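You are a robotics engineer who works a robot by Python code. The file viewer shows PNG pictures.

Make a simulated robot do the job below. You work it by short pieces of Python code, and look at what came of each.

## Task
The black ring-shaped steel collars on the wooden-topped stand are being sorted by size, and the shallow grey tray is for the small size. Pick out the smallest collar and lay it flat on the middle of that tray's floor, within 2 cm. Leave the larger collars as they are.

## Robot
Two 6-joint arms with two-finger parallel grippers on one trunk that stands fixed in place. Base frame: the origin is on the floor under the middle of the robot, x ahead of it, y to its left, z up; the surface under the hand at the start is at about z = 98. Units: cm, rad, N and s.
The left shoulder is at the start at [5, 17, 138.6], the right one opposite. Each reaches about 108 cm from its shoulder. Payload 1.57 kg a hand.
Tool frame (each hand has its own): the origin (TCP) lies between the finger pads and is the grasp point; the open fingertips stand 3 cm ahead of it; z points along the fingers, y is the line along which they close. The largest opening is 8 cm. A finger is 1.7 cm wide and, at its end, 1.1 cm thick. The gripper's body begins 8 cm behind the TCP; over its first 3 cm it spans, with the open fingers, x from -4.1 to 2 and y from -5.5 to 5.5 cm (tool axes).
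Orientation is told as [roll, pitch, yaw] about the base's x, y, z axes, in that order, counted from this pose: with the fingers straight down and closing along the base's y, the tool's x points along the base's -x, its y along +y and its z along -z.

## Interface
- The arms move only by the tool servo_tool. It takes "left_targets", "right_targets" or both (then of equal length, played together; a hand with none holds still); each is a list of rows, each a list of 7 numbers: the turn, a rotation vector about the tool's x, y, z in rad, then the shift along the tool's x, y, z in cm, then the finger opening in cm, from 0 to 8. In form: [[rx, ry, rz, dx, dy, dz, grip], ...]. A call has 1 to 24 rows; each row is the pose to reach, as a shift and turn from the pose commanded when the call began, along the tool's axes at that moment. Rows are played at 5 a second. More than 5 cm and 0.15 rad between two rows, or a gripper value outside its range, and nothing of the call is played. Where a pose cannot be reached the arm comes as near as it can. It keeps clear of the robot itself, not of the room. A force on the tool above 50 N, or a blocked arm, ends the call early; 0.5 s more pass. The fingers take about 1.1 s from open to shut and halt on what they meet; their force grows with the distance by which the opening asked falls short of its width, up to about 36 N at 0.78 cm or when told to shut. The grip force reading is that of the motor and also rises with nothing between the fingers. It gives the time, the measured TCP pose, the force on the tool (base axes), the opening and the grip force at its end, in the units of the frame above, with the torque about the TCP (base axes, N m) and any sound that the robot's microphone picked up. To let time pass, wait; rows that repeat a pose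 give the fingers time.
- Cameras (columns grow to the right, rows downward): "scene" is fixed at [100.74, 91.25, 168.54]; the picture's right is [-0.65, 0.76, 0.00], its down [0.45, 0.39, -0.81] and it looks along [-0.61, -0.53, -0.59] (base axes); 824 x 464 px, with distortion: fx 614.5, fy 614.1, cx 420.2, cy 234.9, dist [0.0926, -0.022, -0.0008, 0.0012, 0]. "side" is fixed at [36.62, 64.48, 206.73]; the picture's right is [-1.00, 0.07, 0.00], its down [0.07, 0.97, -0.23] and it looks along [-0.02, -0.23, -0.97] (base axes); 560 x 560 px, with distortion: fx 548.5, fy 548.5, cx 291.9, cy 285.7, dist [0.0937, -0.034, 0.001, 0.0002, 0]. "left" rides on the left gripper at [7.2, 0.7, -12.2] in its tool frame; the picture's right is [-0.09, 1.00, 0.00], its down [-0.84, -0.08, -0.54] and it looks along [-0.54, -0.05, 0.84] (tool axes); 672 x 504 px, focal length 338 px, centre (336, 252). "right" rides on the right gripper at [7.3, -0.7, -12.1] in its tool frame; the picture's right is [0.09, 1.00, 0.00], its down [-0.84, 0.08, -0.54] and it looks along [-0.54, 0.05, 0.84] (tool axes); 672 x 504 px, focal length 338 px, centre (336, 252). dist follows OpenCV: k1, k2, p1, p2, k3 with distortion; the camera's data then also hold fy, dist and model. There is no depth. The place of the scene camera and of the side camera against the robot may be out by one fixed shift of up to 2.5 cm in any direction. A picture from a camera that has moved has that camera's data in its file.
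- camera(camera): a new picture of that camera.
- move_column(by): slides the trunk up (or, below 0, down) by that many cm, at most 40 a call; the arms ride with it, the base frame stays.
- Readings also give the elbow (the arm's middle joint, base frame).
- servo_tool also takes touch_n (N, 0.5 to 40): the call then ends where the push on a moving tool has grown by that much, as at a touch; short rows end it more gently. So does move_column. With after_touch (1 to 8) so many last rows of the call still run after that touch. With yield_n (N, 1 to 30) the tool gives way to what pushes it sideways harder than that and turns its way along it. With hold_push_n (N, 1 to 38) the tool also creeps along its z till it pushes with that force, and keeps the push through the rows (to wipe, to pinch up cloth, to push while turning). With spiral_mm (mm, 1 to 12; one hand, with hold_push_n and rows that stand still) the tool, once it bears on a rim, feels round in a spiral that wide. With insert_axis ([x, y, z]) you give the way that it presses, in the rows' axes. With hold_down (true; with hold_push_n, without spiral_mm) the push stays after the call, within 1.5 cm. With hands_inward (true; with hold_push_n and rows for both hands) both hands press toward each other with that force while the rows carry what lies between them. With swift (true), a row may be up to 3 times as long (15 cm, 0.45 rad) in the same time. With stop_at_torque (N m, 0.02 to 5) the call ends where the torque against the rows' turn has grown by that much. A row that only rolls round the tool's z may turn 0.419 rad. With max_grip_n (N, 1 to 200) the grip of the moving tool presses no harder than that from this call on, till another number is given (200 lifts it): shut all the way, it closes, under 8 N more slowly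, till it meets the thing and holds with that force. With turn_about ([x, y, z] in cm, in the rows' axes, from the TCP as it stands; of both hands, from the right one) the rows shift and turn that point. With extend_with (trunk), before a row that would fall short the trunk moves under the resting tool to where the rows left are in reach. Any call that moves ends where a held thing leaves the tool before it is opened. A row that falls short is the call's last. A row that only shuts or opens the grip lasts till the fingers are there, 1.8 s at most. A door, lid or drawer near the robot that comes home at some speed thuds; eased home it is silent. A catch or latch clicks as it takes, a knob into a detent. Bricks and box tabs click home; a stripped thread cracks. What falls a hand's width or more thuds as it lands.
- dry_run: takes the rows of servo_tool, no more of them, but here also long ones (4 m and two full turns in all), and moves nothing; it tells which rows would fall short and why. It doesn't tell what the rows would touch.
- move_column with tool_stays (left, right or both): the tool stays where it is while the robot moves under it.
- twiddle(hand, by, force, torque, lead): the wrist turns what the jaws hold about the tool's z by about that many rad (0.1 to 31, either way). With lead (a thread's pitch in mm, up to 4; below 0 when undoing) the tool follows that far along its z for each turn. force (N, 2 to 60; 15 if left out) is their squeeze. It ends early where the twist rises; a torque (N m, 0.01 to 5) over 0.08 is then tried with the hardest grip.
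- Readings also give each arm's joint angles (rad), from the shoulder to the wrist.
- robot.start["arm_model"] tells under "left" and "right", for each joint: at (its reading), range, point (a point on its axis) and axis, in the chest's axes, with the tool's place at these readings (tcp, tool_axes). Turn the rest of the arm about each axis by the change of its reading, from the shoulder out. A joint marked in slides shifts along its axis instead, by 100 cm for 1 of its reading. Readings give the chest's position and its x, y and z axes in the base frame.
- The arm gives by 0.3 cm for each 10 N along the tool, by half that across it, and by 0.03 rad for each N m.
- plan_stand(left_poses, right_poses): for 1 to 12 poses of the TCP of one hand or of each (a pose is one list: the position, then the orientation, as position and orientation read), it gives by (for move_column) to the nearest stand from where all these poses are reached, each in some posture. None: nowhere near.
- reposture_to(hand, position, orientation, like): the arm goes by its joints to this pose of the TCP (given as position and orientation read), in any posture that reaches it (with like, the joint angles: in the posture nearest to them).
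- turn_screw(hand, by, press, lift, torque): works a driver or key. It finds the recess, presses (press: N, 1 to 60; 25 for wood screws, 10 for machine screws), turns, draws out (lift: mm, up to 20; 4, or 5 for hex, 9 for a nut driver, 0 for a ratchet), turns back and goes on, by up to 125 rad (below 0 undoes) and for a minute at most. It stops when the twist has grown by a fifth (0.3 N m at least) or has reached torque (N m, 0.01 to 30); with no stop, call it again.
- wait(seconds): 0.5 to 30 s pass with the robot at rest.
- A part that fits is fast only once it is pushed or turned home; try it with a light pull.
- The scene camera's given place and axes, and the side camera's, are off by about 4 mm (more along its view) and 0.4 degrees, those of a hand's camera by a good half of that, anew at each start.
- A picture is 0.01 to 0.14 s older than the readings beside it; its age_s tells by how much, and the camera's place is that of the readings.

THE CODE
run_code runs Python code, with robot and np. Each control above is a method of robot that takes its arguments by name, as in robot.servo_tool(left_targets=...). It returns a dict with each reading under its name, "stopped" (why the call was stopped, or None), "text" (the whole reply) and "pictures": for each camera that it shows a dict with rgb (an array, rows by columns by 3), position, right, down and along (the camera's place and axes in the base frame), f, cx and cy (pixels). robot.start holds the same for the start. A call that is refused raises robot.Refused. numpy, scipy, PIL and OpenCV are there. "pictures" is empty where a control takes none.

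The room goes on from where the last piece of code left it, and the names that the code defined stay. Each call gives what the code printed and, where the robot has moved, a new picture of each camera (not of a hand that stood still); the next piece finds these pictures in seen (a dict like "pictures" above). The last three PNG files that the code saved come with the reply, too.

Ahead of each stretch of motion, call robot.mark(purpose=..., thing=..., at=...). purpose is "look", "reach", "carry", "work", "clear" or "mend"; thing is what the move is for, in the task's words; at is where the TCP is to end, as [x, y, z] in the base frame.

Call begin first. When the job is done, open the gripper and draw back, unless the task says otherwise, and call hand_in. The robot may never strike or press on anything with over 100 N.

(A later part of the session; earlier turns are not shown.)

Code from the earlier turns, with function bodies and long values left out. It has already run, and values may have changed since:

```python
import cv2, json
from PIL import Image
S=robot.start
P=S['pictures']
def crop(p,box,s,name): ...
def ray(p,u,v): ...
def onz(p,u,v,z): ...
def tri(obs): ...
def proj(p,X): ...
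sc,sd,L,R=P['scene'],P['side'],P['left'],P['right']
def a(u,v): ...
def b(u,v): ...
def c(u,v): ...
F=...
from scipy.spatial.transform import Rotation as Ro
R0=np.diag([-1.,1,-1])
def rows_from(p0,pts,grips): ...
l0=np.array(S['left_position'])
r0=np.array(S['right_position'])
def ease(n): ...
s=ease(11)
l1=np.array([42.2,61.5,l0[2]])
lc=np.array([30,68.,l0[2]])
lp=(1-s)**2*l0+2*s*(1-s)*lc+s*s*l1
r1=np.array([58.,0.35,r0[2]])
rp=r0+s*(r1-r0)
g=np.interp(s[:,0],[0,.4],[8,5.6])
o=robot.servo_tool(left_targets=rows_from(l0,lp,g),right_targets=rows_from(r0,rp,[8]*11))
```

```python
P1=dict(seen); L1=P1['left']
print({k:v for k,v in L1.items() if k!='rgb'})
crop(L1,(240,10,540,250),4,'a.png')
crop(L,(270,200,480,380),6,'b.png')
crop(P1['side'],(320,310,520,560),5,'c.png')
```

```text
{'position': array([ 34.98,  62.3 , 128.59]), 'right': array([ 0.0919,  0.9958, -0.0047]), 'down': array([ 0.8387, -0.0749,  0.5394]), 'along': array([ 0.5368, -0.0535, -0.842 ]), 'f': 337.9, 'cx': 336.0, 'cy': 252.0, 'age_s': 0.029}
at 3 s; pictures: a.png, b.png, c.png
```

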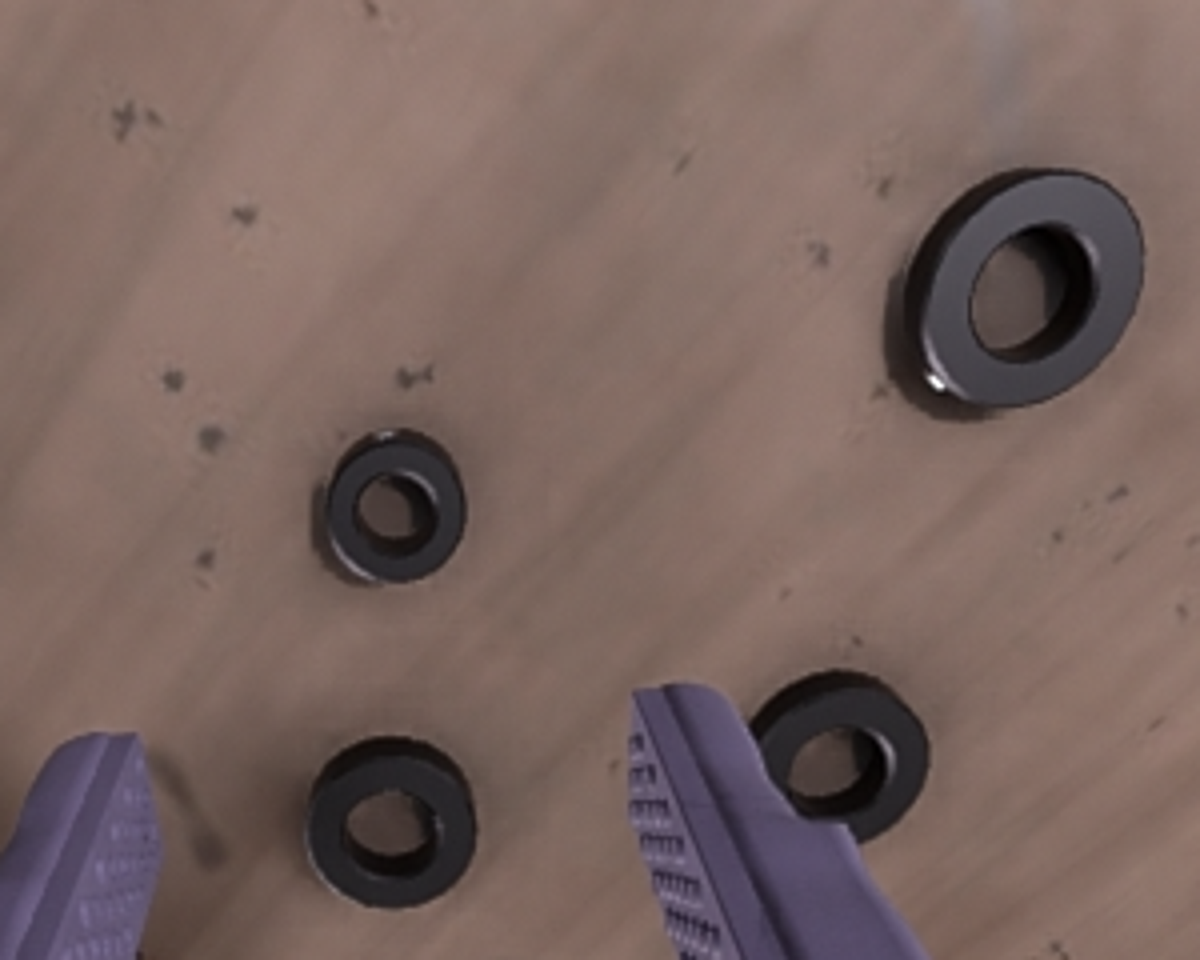

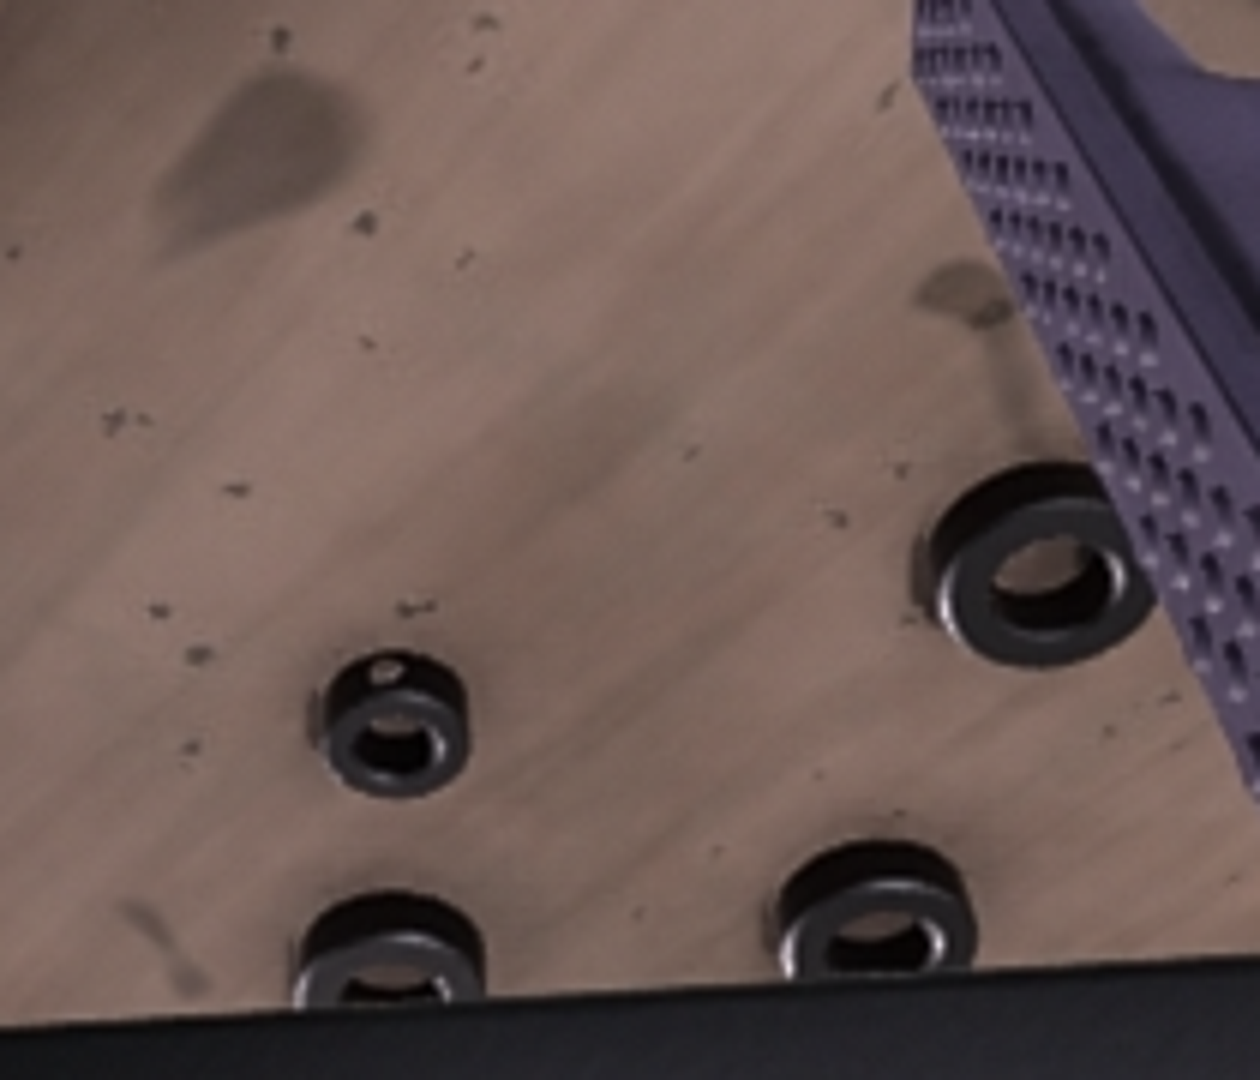

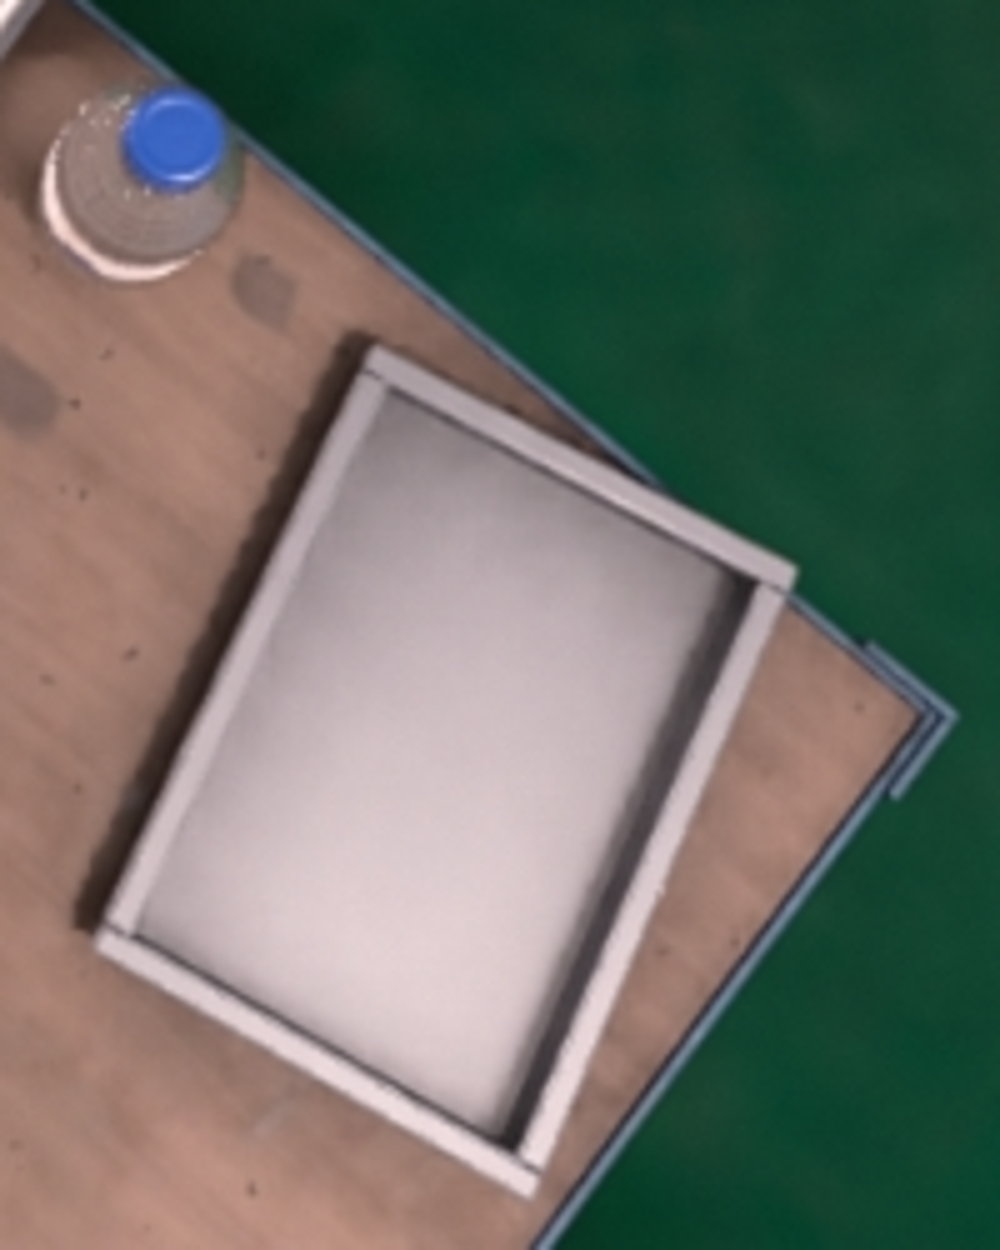

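```python
def A1(u,v): return (L1,240+u/4-.5,10+v/4-.5)
def B0(u,v): return (L,270+u/6-.5,200+v/6-.5)
def C1(u,v): return (P1['side'],320+u/5-.5,310+v/5-.5)
for n,p,q in [('s1',(174,379),(159,610)),('s2',(210,438),(198,655)),('s3',(206,559),(191,748)),('s4',(244,215),(236,489)),('s5',(818,252),(836,518)),('s6',(883,186),(901,470)),('small',(396,513),(397,744)),('big3',(1035,293),(1054,582))]:
    print(n,tri([A1(*p),B0(*q)]))
for z in (99.2,99.5):
    e=[onz(*A1(*p),z) for p in [(326,513),(467,513),(396,443),(396,583)]]
    print(np.round(e,2),np.linalg.norm(e[0]-e[1]),np.mean(e,0))
    print('side small',onz(*b(348,396),z),'big3',onz(*b(430,675),z), onz(*A1(1035,293),z))
T=np.array([onz(*C1(*p),101.1) for p in [(373,344),(798,571),(533,1198),(95,943)]]);print(T.round(2),T.mean(0))
print(onz(*c(57,259),101.1),onz(*c(792,648),101.1))
# fingertips as a check of the hand camera
print(onz(*A1(137,733),113.5),onz(*A1(633,690),113.5))
```

```text
s1 (array([39.42, 57.25, 97.88]), [0.01, 0.01])
s2 (array([40.65, 57.84, 97.9 ]), [0.01, 0.01])
s3 (array([43.21, 57.32, 97.9 ]), [0.0, 0.0])
s4 (array([36.56, 59.18, 97.87]), [0.0, 0.0])
s5 (array([38.25, 70.57, 97.95]), [0.02, 0.02])
s6 (array([37.21, 71.77, 97.94]), [0.03, 0.03])
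small (array([42.29, 61.72, 99.12]), [0.02, 0.02])
big3 (array([39.23, 74.51, 99.13]), [0.01, 0.01])
[[42.13 60.22 99.2 ]
 [42.4  63.2  99.2 ]
 [40.86 61.83 99.2 ]
 [43.75 61.57 99.2 ]] 2.9929657414428745 [42.28446752 61.70641086 99.2       ]
side small [43.16595472 61.00606651 99.2       ] big3 [40.05053201 73.78062198 99.2       ] [39.22150638 74.48842698 99.2       ]
[[42.06 60.24 99.5 ]
 [42.33 63.19 99.5 ]
 [40.8  61.83 99.5 ]
 [43.66 61.58 99.5 ]] 2.962414883245093 [42.20990677 61.71246995 99.5       ]
side small [43.14769203 61.01575851 99.5       ] big3 [40.04096111 73.754674   99.5       ] [39.17821098 74.36401296 99.5       ]
[[ 16.87  59.14 101.1 ]
 [  2.36  68.27 101.1 ]
 [ 14.92  88.41 101.1 ]
 [ 29.32  79.36 101.1 ]] [ 15.86618588  73.79521485 101.1       ]
[ 15.9626026   59.96698423 101.1       ] [ 28.48691259  80.11035063 101.1       ]
[ 40.99211305  58.69054665 113.5       ] [ 40.98449397  64.57622453 113.5       ]
at 3 s; pictures: none, as the robot has not moved
```

```python
print(onz(*A1(162,850),113.5),onz(*A1(630,810),113.5))
robot.mark(purpose='reach',thing='smallest collar',at=[42.2,61.6,101.2])
o=robot.move_column(by=-12.0)
print(o['text'])
```

```text
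[ 42.56829746  58.70391045 113.5       ] [ 42.53757785  64.54901826 113.5       ]
t: 5.4
left_position: [42.15, 61.48, 104.58]
left_orientation: [-0.004, 0.002, 0.0]
left_force: [-0.5, 0.2, -0.4]
left_wrist_torque: [-0.01, 0.02, 0.0]
left_gripper_width: 5.63
left_grasp_force: 0.0
left_joint angles: [0.874, 0.0, 0.096, 0.084, 0.0, -1.574, -0.874]
left_elbow: [35.64, 53.81, 126.82]
right_position: [57.78, 0.5, 104.47]
right_orientation: [0.0, -0.001, 0.0]
right_force: [0.8, 0.0, -0.1]
right_wrist_torque: [0.03, 0.04, -0.01]
right_gripper_width: 8.02
right_grasp_force: 0.1
right_joint angles: [-0.316, 0.0, 0.065, 0.093, -0.002, -1.571, 0.318]
right_elbow: [48.44, -2.75, 126.72]
trunk travel left (down, up): [-77.1, 19.9]
chest position: [-0.01, 0.11, 126.43]
chest axes: [[1.0, 0.0, -0.0001], [0.0, 1.0, -0.0008], [0.0001, 0.0008, 1.0]]
at 5 s; pictures: scene, right, left, side
```

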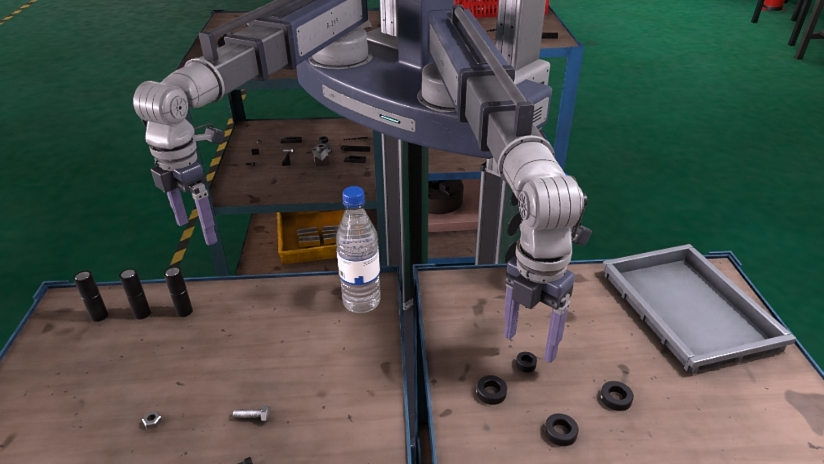

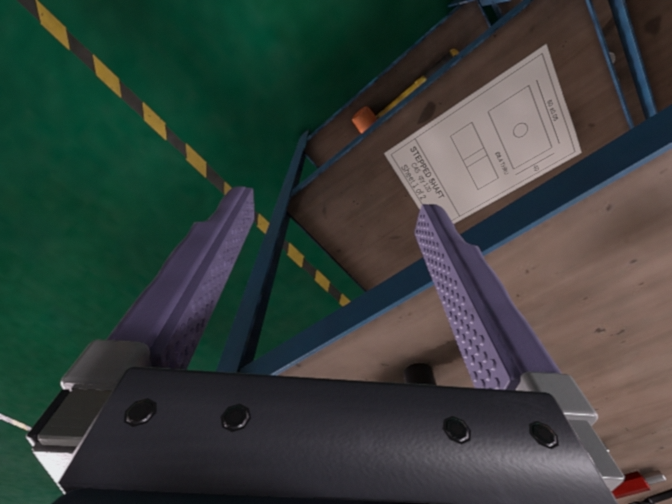

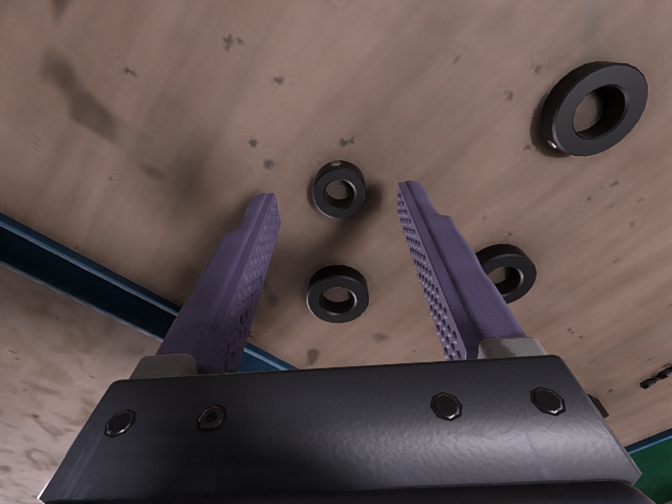

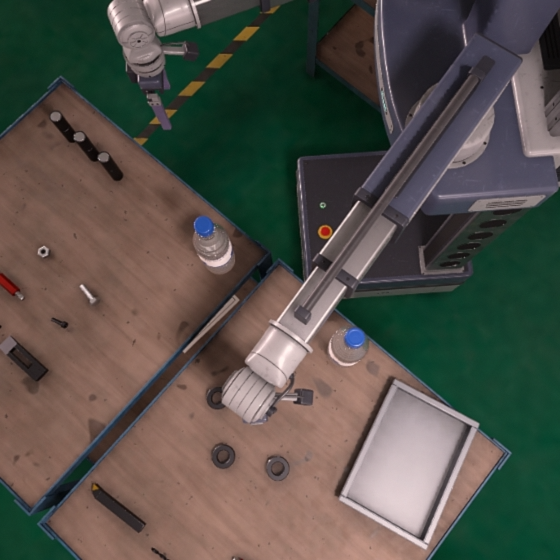

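```python
P2=dict(seen); L2=P2['left']
tcp=np.array(o['left_position']); Rt=Ro.from_euler('xyz',o['left_orientation']).as_matrix()@R0
box=(230,130,450,280); s_=6
im=np.array(Image.fromarray(L2['rgb']).crop(box).resize((220*s_,150*s_),Image.BICUBIC))
im=np.clip((im/255.)**.7*255,0,255).astype(np.uint8)
def dot(X,col):
    for u,v in proj(L2,X): cv2.circle(im,(int((u+.5-box[0])*s_),int((v+.5-box[1])*s_)),3,col,-1)
for sy in (-1,1):
    for sx in (-1,1):
        dot([tcp+Rt@[sx*.85,sy*5.63/2,z] for z in (3,2,1,0,-1)],(255,255,0))
t=np.linspace(0,6.28,24)
dot(np.c_[42.29+1.5*np.cos(t),61.71+1.5*np.sin(t),0*t+99.13],(0,255,0))
Image.fromarray(im).save('a.png')
crop(P2['scene'],(470,270,610,410),7,'b.png')
print(proj(P2['scene'],[tcp+Rt@[0,sy*(5.63/2+.55),3] for sy in (-1,1)]),proj(P2['scene'],[[42.29,61.71,99.13]]))
```

```text
[[508.56315775 336.55272243]
 [547.7192764  359.03982099]] [[526.94870207 360.45770837]]
at 5 s; pictures: a.png, b.png
```

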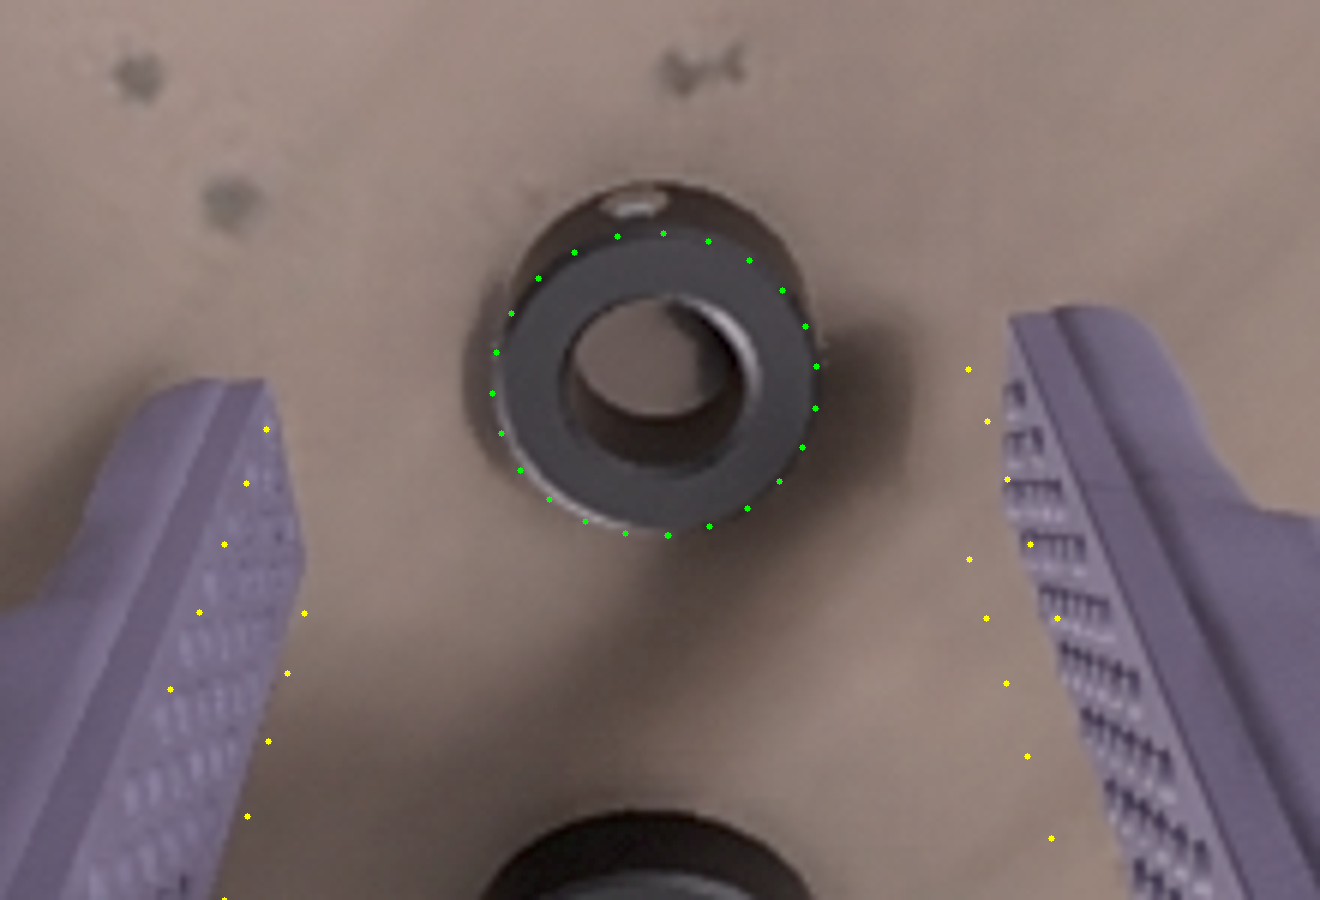

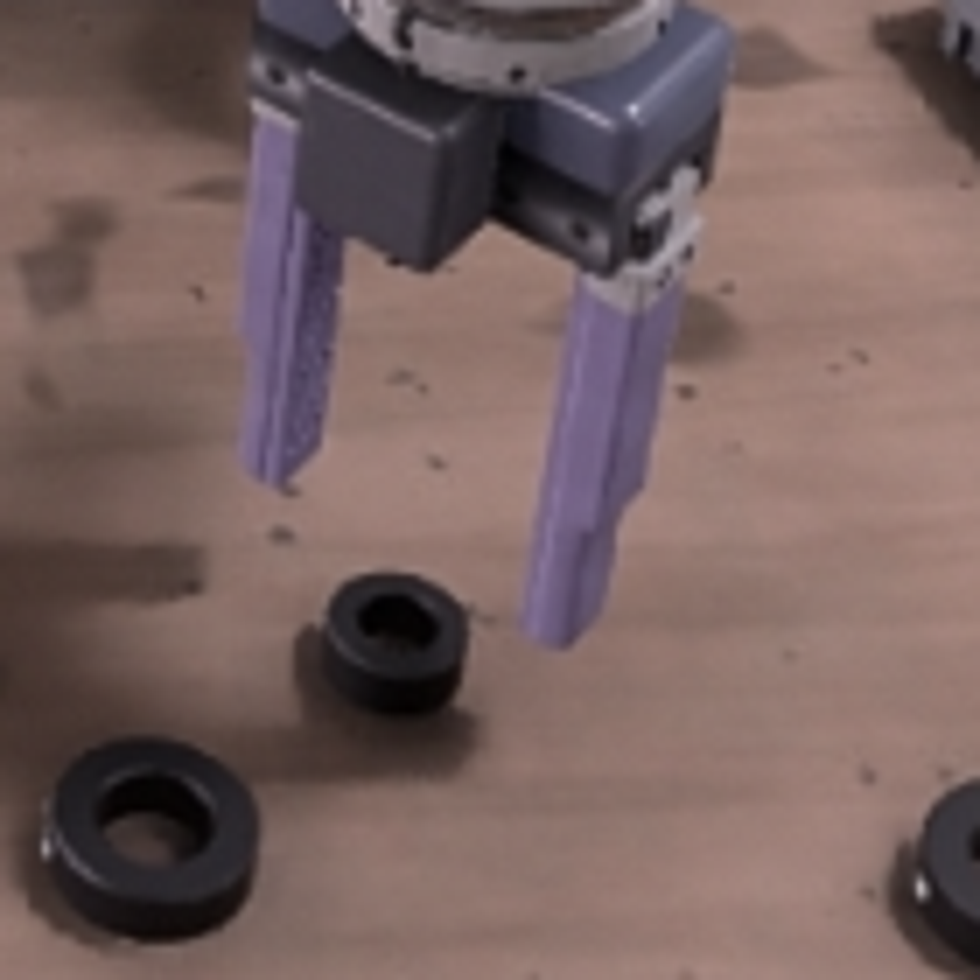

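```python
robot.mark(purpose='reach',thing='smallest collar',at=[42.6,61.7,101.35])
o=robot.servo_tool(left_targets=[[0,0,0,-0.42,0.2,0,5.0]])
print(o['left_position'],o['left_gripper_width'],o['stopped'])
o=robot.move_column(by=float(101.35-o['left_position'][2]),touch_n=5)
print(o['text'])
if not o['stopped']:
    o=robot.servo_tool(left_targets=[[0,0,0,0,0,0,0]],max_grip_n=20)
    print(o['text'])
```

```text
[42.61, 61.84, 104.5] 5.03 None
t: 9.0
left_position: [42.69, 61.63, 101.22]
left_orientation: [-0.006, 0.003, 0.0]
left_force: [0.1, -0.3, 0.0]
left_wrist_torque: [0.0, -0.01, 0.0]
left_gripper_width: 5.03
left_grasp_force: 0.0
left_joint angles: [0.871, 0.0, 0.098, 0.086, 0.0, -1.576, -0.871]
left_elbow: [36.06, 54.12, 123.51]
right_position: [57.97, 0.46, 101.22]
right_orientation: [0.0, -0.001, 0.0]
right_force: [-1.0, -0.7, 0.0]
right_wrist_torque: [0.0, 0.03, 0.03]
right_gripper_width: 8.02
right_grasp_force: 0.1
right_joint angles: [-0.316, 0.0, 0.065, 0.093, -0.002, -1.571, 0.316]
right_elbow: [48.54, -3.05, 123.28]
trunk travel left (down, up): [-73.9, 23.1]
chest position: [0.05, -0.02, 123.37]
chest axes: [[1.0, 0.0, -0.0002], [0.0, 1.0, -0.0008], [0.0002, 0.0008, 1.0]]
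t: 10.7
left_position: [42.64, 61.63, 101.24]
left_orientation: [-0.002, -0.003, 0.0]
left_force: [-0.1, 0.9, -0.1]
left_mean force: [-0.09, 0.11, 0.38]
left_wrist_torque: [0.03, 0.01, -0.03]
left_gripper_width: 2.92
left_grasp_force: 17.2
left_joint angles: [0.873, 0.0, 0.098, 0.086, 0.003, -1.569, -0.873]
left_elbow: [36.1, 53.94, 123.36]
right_position: [57.97, 0.46, 101.24]
right_orientation: [0.0, -0.001, 0.0]
right_force: [-0.5, -0.2, 0.3]
right_mean force: [0.28, -0.09, 0.01]
right_wrist_torque: [0.01, -0.03, -0.03]
right_gripper_width: 8.02
right_grasp_force: 0.2
right_joint angles: [-0.316, 0.0, 0.065, 0.093, -0.002, -1.571, 0.316]
right_elbow: [48.54, -3.05, 123.28]
left joints allow a turn about the tool's z of: [2.094, -3.84]
trunk travel left (down, up): [-73.9, 23.1]
chest position: [0.05, -0.01, 123.39]
chest axes: [[1.0, 0.0, -0.0002], [0.0, 1.0, -0.0009], [0.0002, 0.0009, 1.0]]
at 11 s; pictures: scene, right, left, side
```

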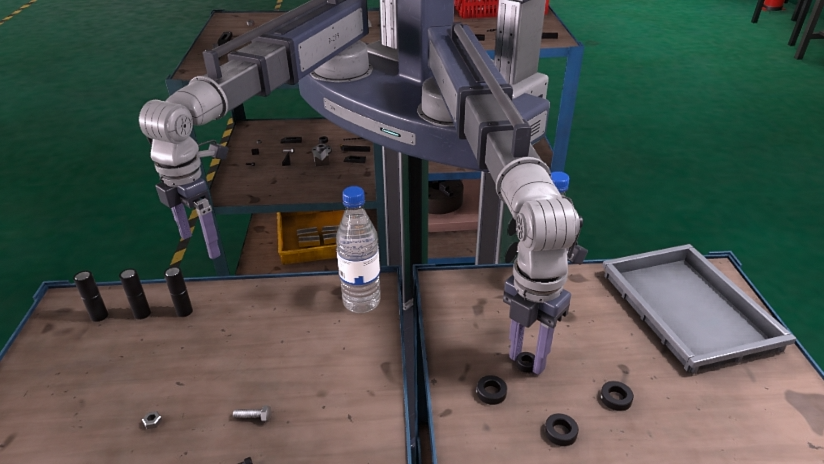

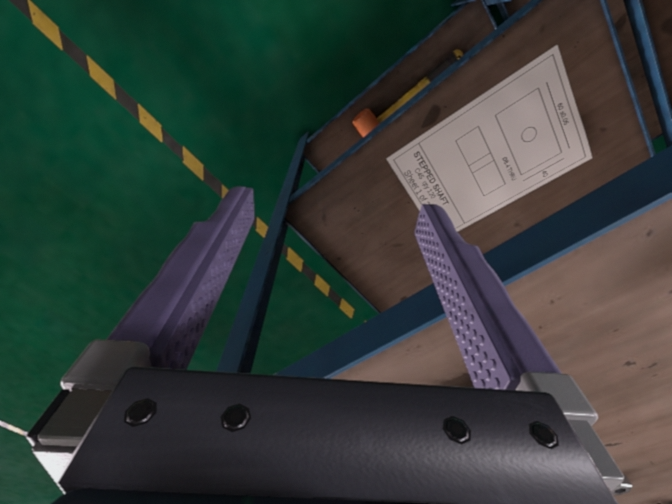

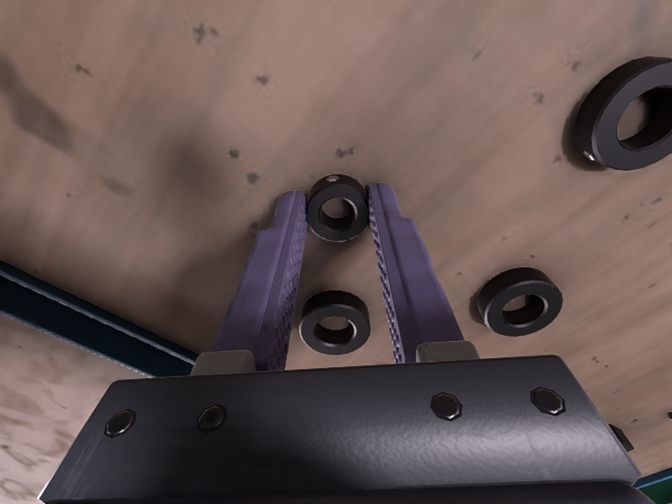

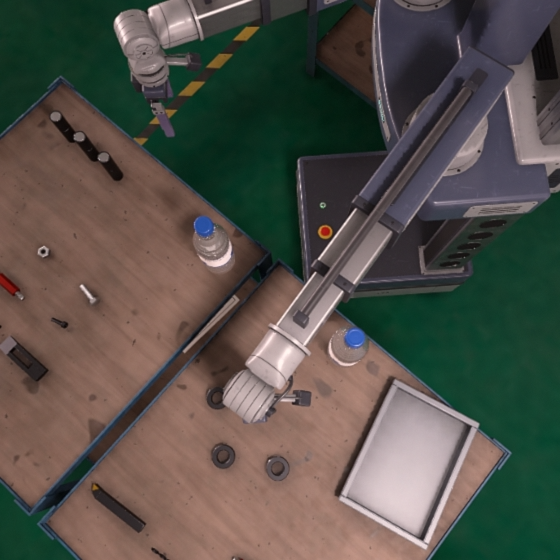

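```python
P3=dict(seen)
robot.mark(purpose='carry',thing='smallest collar',at=[15.35,74.5,101.5])
o=robot.move_column(by=8.0)
print(o['left_position'],o['left_gripper_width'],o['left_grasp_force'],o['stopped'])
if not o['stopped'] and o['left_gripper_width']>2.6:
    p0=np.array([42.62,61.68,0]); p1=np.array([15.35,74.5,0])
    pts=p0+ease(13)*(p1-p0)
    o=robot.servo_tool(left_targets=rows_from(p0,pts,[0]*13))
    print(o['text'])
```

```text
[42.64, 61.7, 109.3] 2.92 16.9 None
t: 15.2
left_position: [15.27, 74.41, 109.24]
left_orientation: [0.003, 0.0, 0.0]
left_force: [-0.4, 0.7, 0.0]
left_wrist_torque: [0.03, -0.03, -0.02]
left_gripper_width: 2.92
left_grasp_force: 17.3
left_joint angles: [1.393, 0.0, 0.098, 0.086, -0.002, -1.569, -1.393]
left_elbow: [13.73, 64.36, 131.53]
right_position: [57.87, 0.32, 109.4]
right_orientation: [0.0, -0.001, 0.0]
right_force: [-0.7, 0.0, 0.2]
right_wrist_torque: [0.03, -0.01, 0.01]
right_gripper_width: 8.02
right_grasp_force: 0.0
right_joint angles: [-0.316, 0.0, 0.065, 0.093, -0.002, -1.571, 0.316]
right_elbow: [48.15, -3.13, 131.42]
left joints allow a turn about the tool's z of: [1.571, -4.363]
trunk travel left (down, up): [-81.9, 15.1]
chest position: [0.04, 0.07, 131.39]
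chest axes: [[1.0, 0.0, 0.0002], [0.0, 1.0, -0.0011], [-0.0002, 0.0011, 1.0]]
at 15 s; pictures: scene, right, left, side
```

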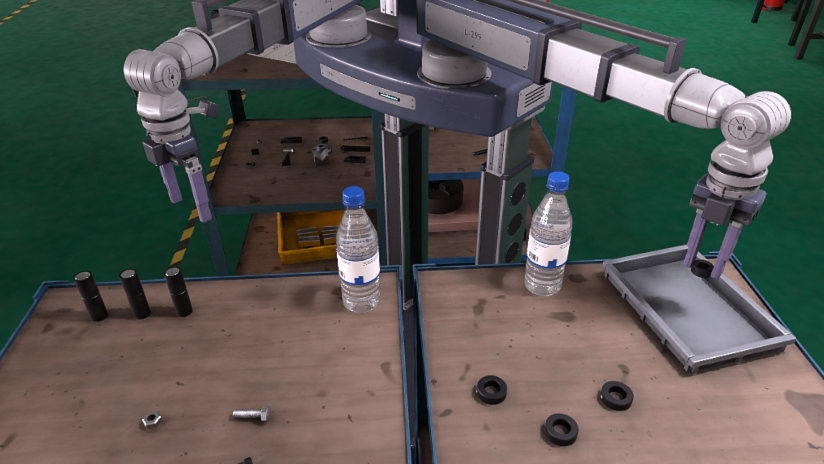

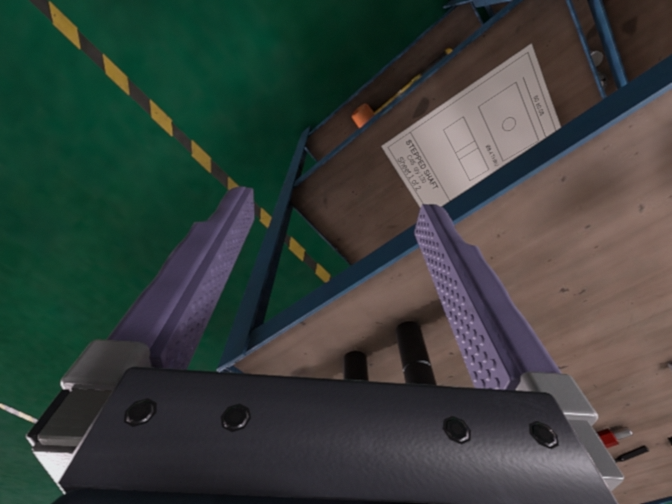

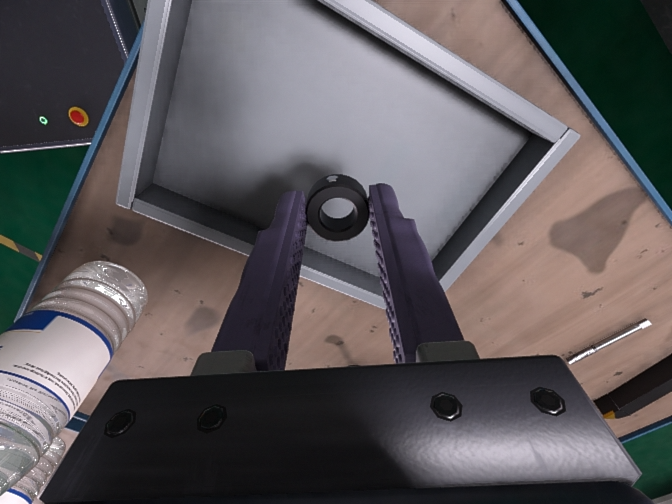

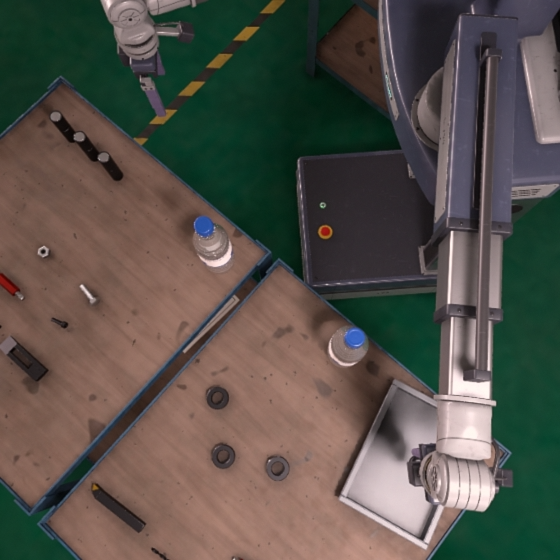

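```python
P4=dict(seen); L4=P4['left']
D=onz(L4,116,205,101.1);B=onz(L4,580,135,101.1);print(D,B,(D+B)/2)
Df=onz(L4,152,183,98.2);Bf=onz(L4,530,139,98.2);print(Df,Bf,(Df+Bf)/2)
print('collar',onz(L4,338,212,99.15+8))
print('floor corner',tri([(L4,530,139),c(1175,68)]))
```

```text
[ 16.10149692  59.94055322 101.1       ] [ 14.32644547  89.05838948 101.1       ] [ 15.2139712   74.49947135 101.1       ]
[15.82146817 61.13533949 98.2       ] [15.18077894 87.74049341 98.2       ] [15.50112355 74.43791645 98.2       ]
collar [ 15.02141783  74.65927512 107.15      ]
floor corner (array([14.58, 86.73, 99.87]), [0.11, 0.11])
at 15 s; pictures: none, as the robot has not moved
```

```python
robot.mark(purpose='carry',thing='smallest collar',at=[15.3,74.45,101.4])
o=robot.move_column(by=-8.0,touch_n=3)
print(o['text'])
```

```text
t: 20.5
left_position: [15.37, 74.4, 101.84]
left_orientation: [0.003, 0.001, 0.0]
left_force: [0.7, -0.2, -0.6]
left_wrist_torque: [0.03, 0.03, -0.03]
left_gripper_width: 2.92
left_grasp_force: 17.7
left_joint angles: [1.391, 0.0, 0.096, 0.086, -0.002, -1.569, -1.391]
left_elbow: [13.56, 64.47, 124.15]
right_position: [57.86, 0.37, 101.87]
right_orientation: [0.0, -0.001, 0.0]
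right_force: [0.6, -0.7, -0.5]
right_wrist_torque: [0.01, 0.0, 0.0]
right_gripper_width: 8.02
right_grasp_force: 0.1
right_joint angles: [-0.314, 0.0, 0.065, 0.093, -0.002, -1.571, 0.314]
right_elbow: [48.85, -2.66, 124.11]
trunk travel left (down, up): [-74.4, 22.6]
chest position: [0.03, 0.09, 123.83]
chest axes: [[1.0, 0.0, 0.0002], [0.0, 1.0, -0.0011], [-0.0002, 0.0011, 1.0]]
stopped: the force on the tool changed by as much as was asked; the commanded pose is now the measured one
at 20 s; pictures: scene, right, left, side
```

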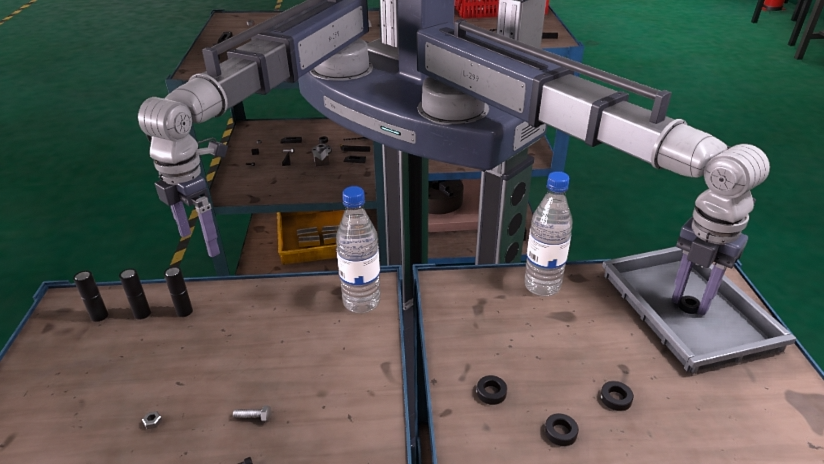

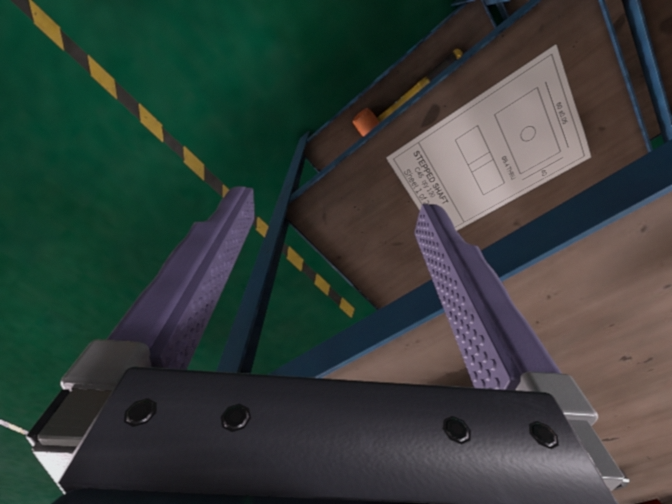

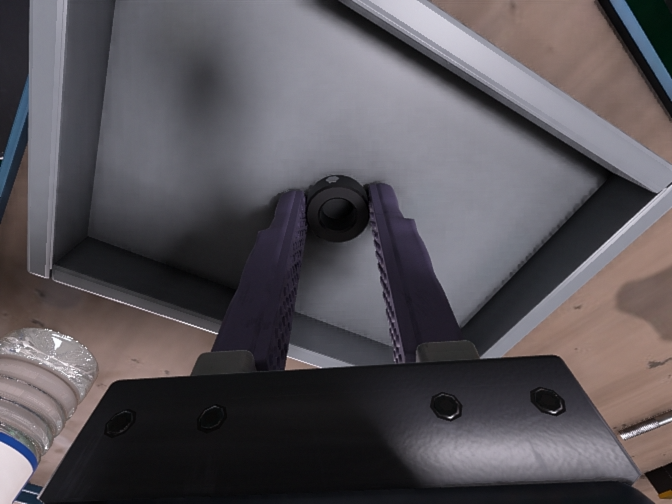

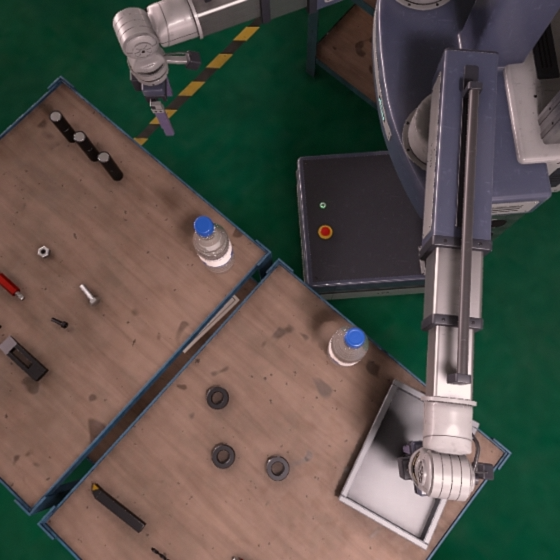

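```python
robot.mark(purpose='clear',thing='smallest collar',at=[15.35,74.4,116.4])
o=robot.servo_tool(left_targets=[[0,0,0,0,0,0,6.5]])
print(o['left_position'],o['left_gripper_width'],o['stopped'],[l for l in o['text'].splitlines() if 'sound' in l or 'heard' in l])
if o['left_gripper_width']>5:
    o=robot.move_column(by=14.5)
    print(o['text'])
```

```text
[15.35, 74.36, 101.85] 6.54 None []
t: 23.7
left_position: [15.4, 74.52, 116.28]
left_orientation: [0.001, 0.0, 0.0]
left_force: [0.5, -0.7, -1.7]
left_wrist_torque: [0.0, 0.03, -0.03]
left_gripper_width: 6.54
left_grasp_force: 0.0
left_joint angles: [1.393, 0.0, 0.098, 0.086, -0.002, -1.569, -1.391]
left_elbow: [13.66, 64.62, 138.42]
right_position: [57.83, 0.37, 116.27]
right_orientation: [0.0, -0.001, 0.0]
right_force: [0.2, 0.1, -0.7]
right_wrist_torque: [0.01, -0.01, -0.02]
right_gripper_width: 8.02
right_grasp_force: 0.1
right_joint angles: [-0.316, 0.0, 0.065, 0.093, -0.002, -1.571, 0.316]
right_elbow: [48.25, -2.95, 138.28]
trunk travel left (down, up): [-88.9, 8.1]
chest position: [0.02, 0.13, 138.35]
chest axes: [[1.0, 0.0, 0.0001], [0.0, 1.0, -0.0011], [-0.0001, 0.0011, 1.0]]
at 24 s; pictures: scene, right, left, side
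```

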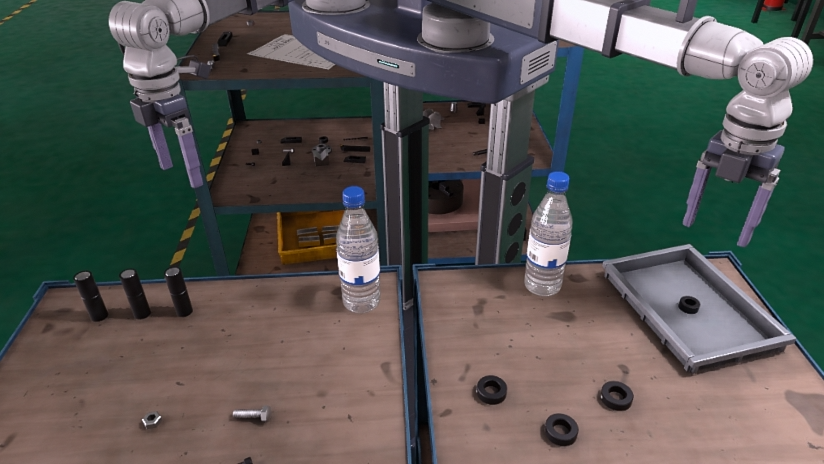

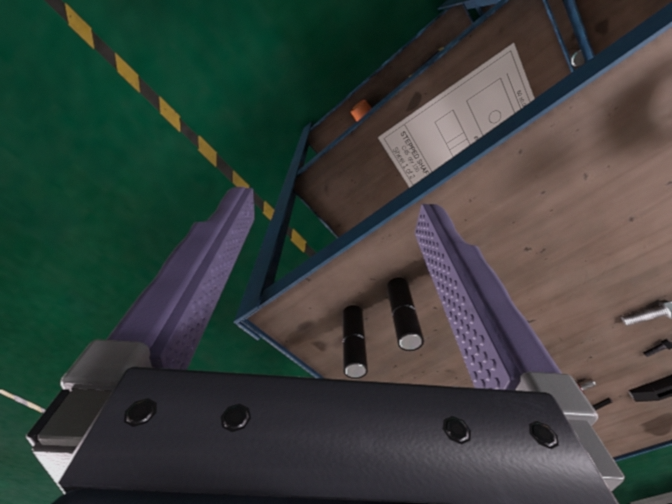

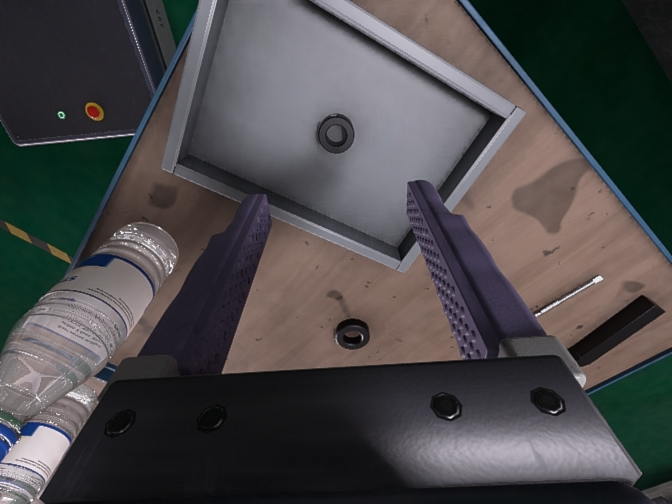

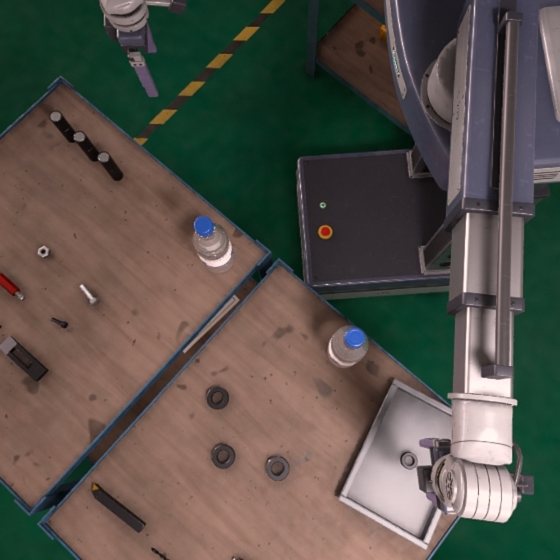

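```python
L5=seen['left']
m=(onz(L5,162,169,101.1)+onz(L5,525,112,101.1))/2; cc=onz(L5,336,134,99.6); print(m,cc,np.linalg.norm((m-cc)[:2]))
cs=onz(seen['side'],408.5,460,99.6); print(T.mean(0),cs,np.linalg.norm((T.mean(0)-cs)[:2]))
crop(seen['scene'],(580,220,824,400),4,'a.png')
```

```text
[ 15.06965068  74.56701404 101.1       ] [14.83878698 74.63435815 99.6       ] 0.24048549846769549
[ 15.86618588  73.79521485 101.1       ] [15.73955729 73.92116046 99.6       ] 0.17859758596306335
at 24 s; pictures: a.png
```

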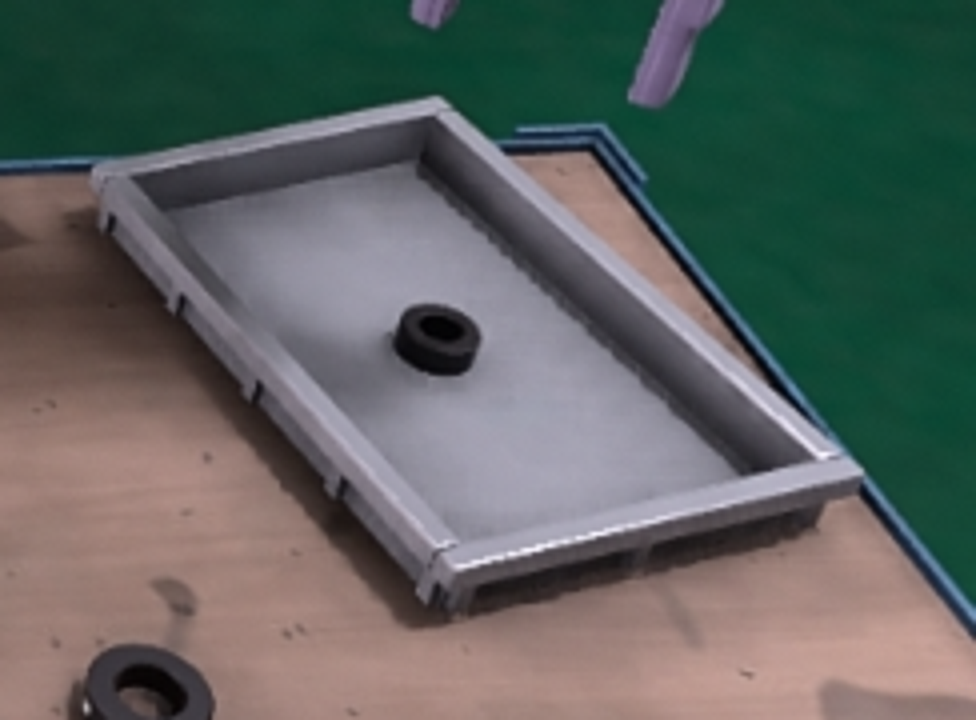

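Request:
hand_in()

```text
Handed in.
```

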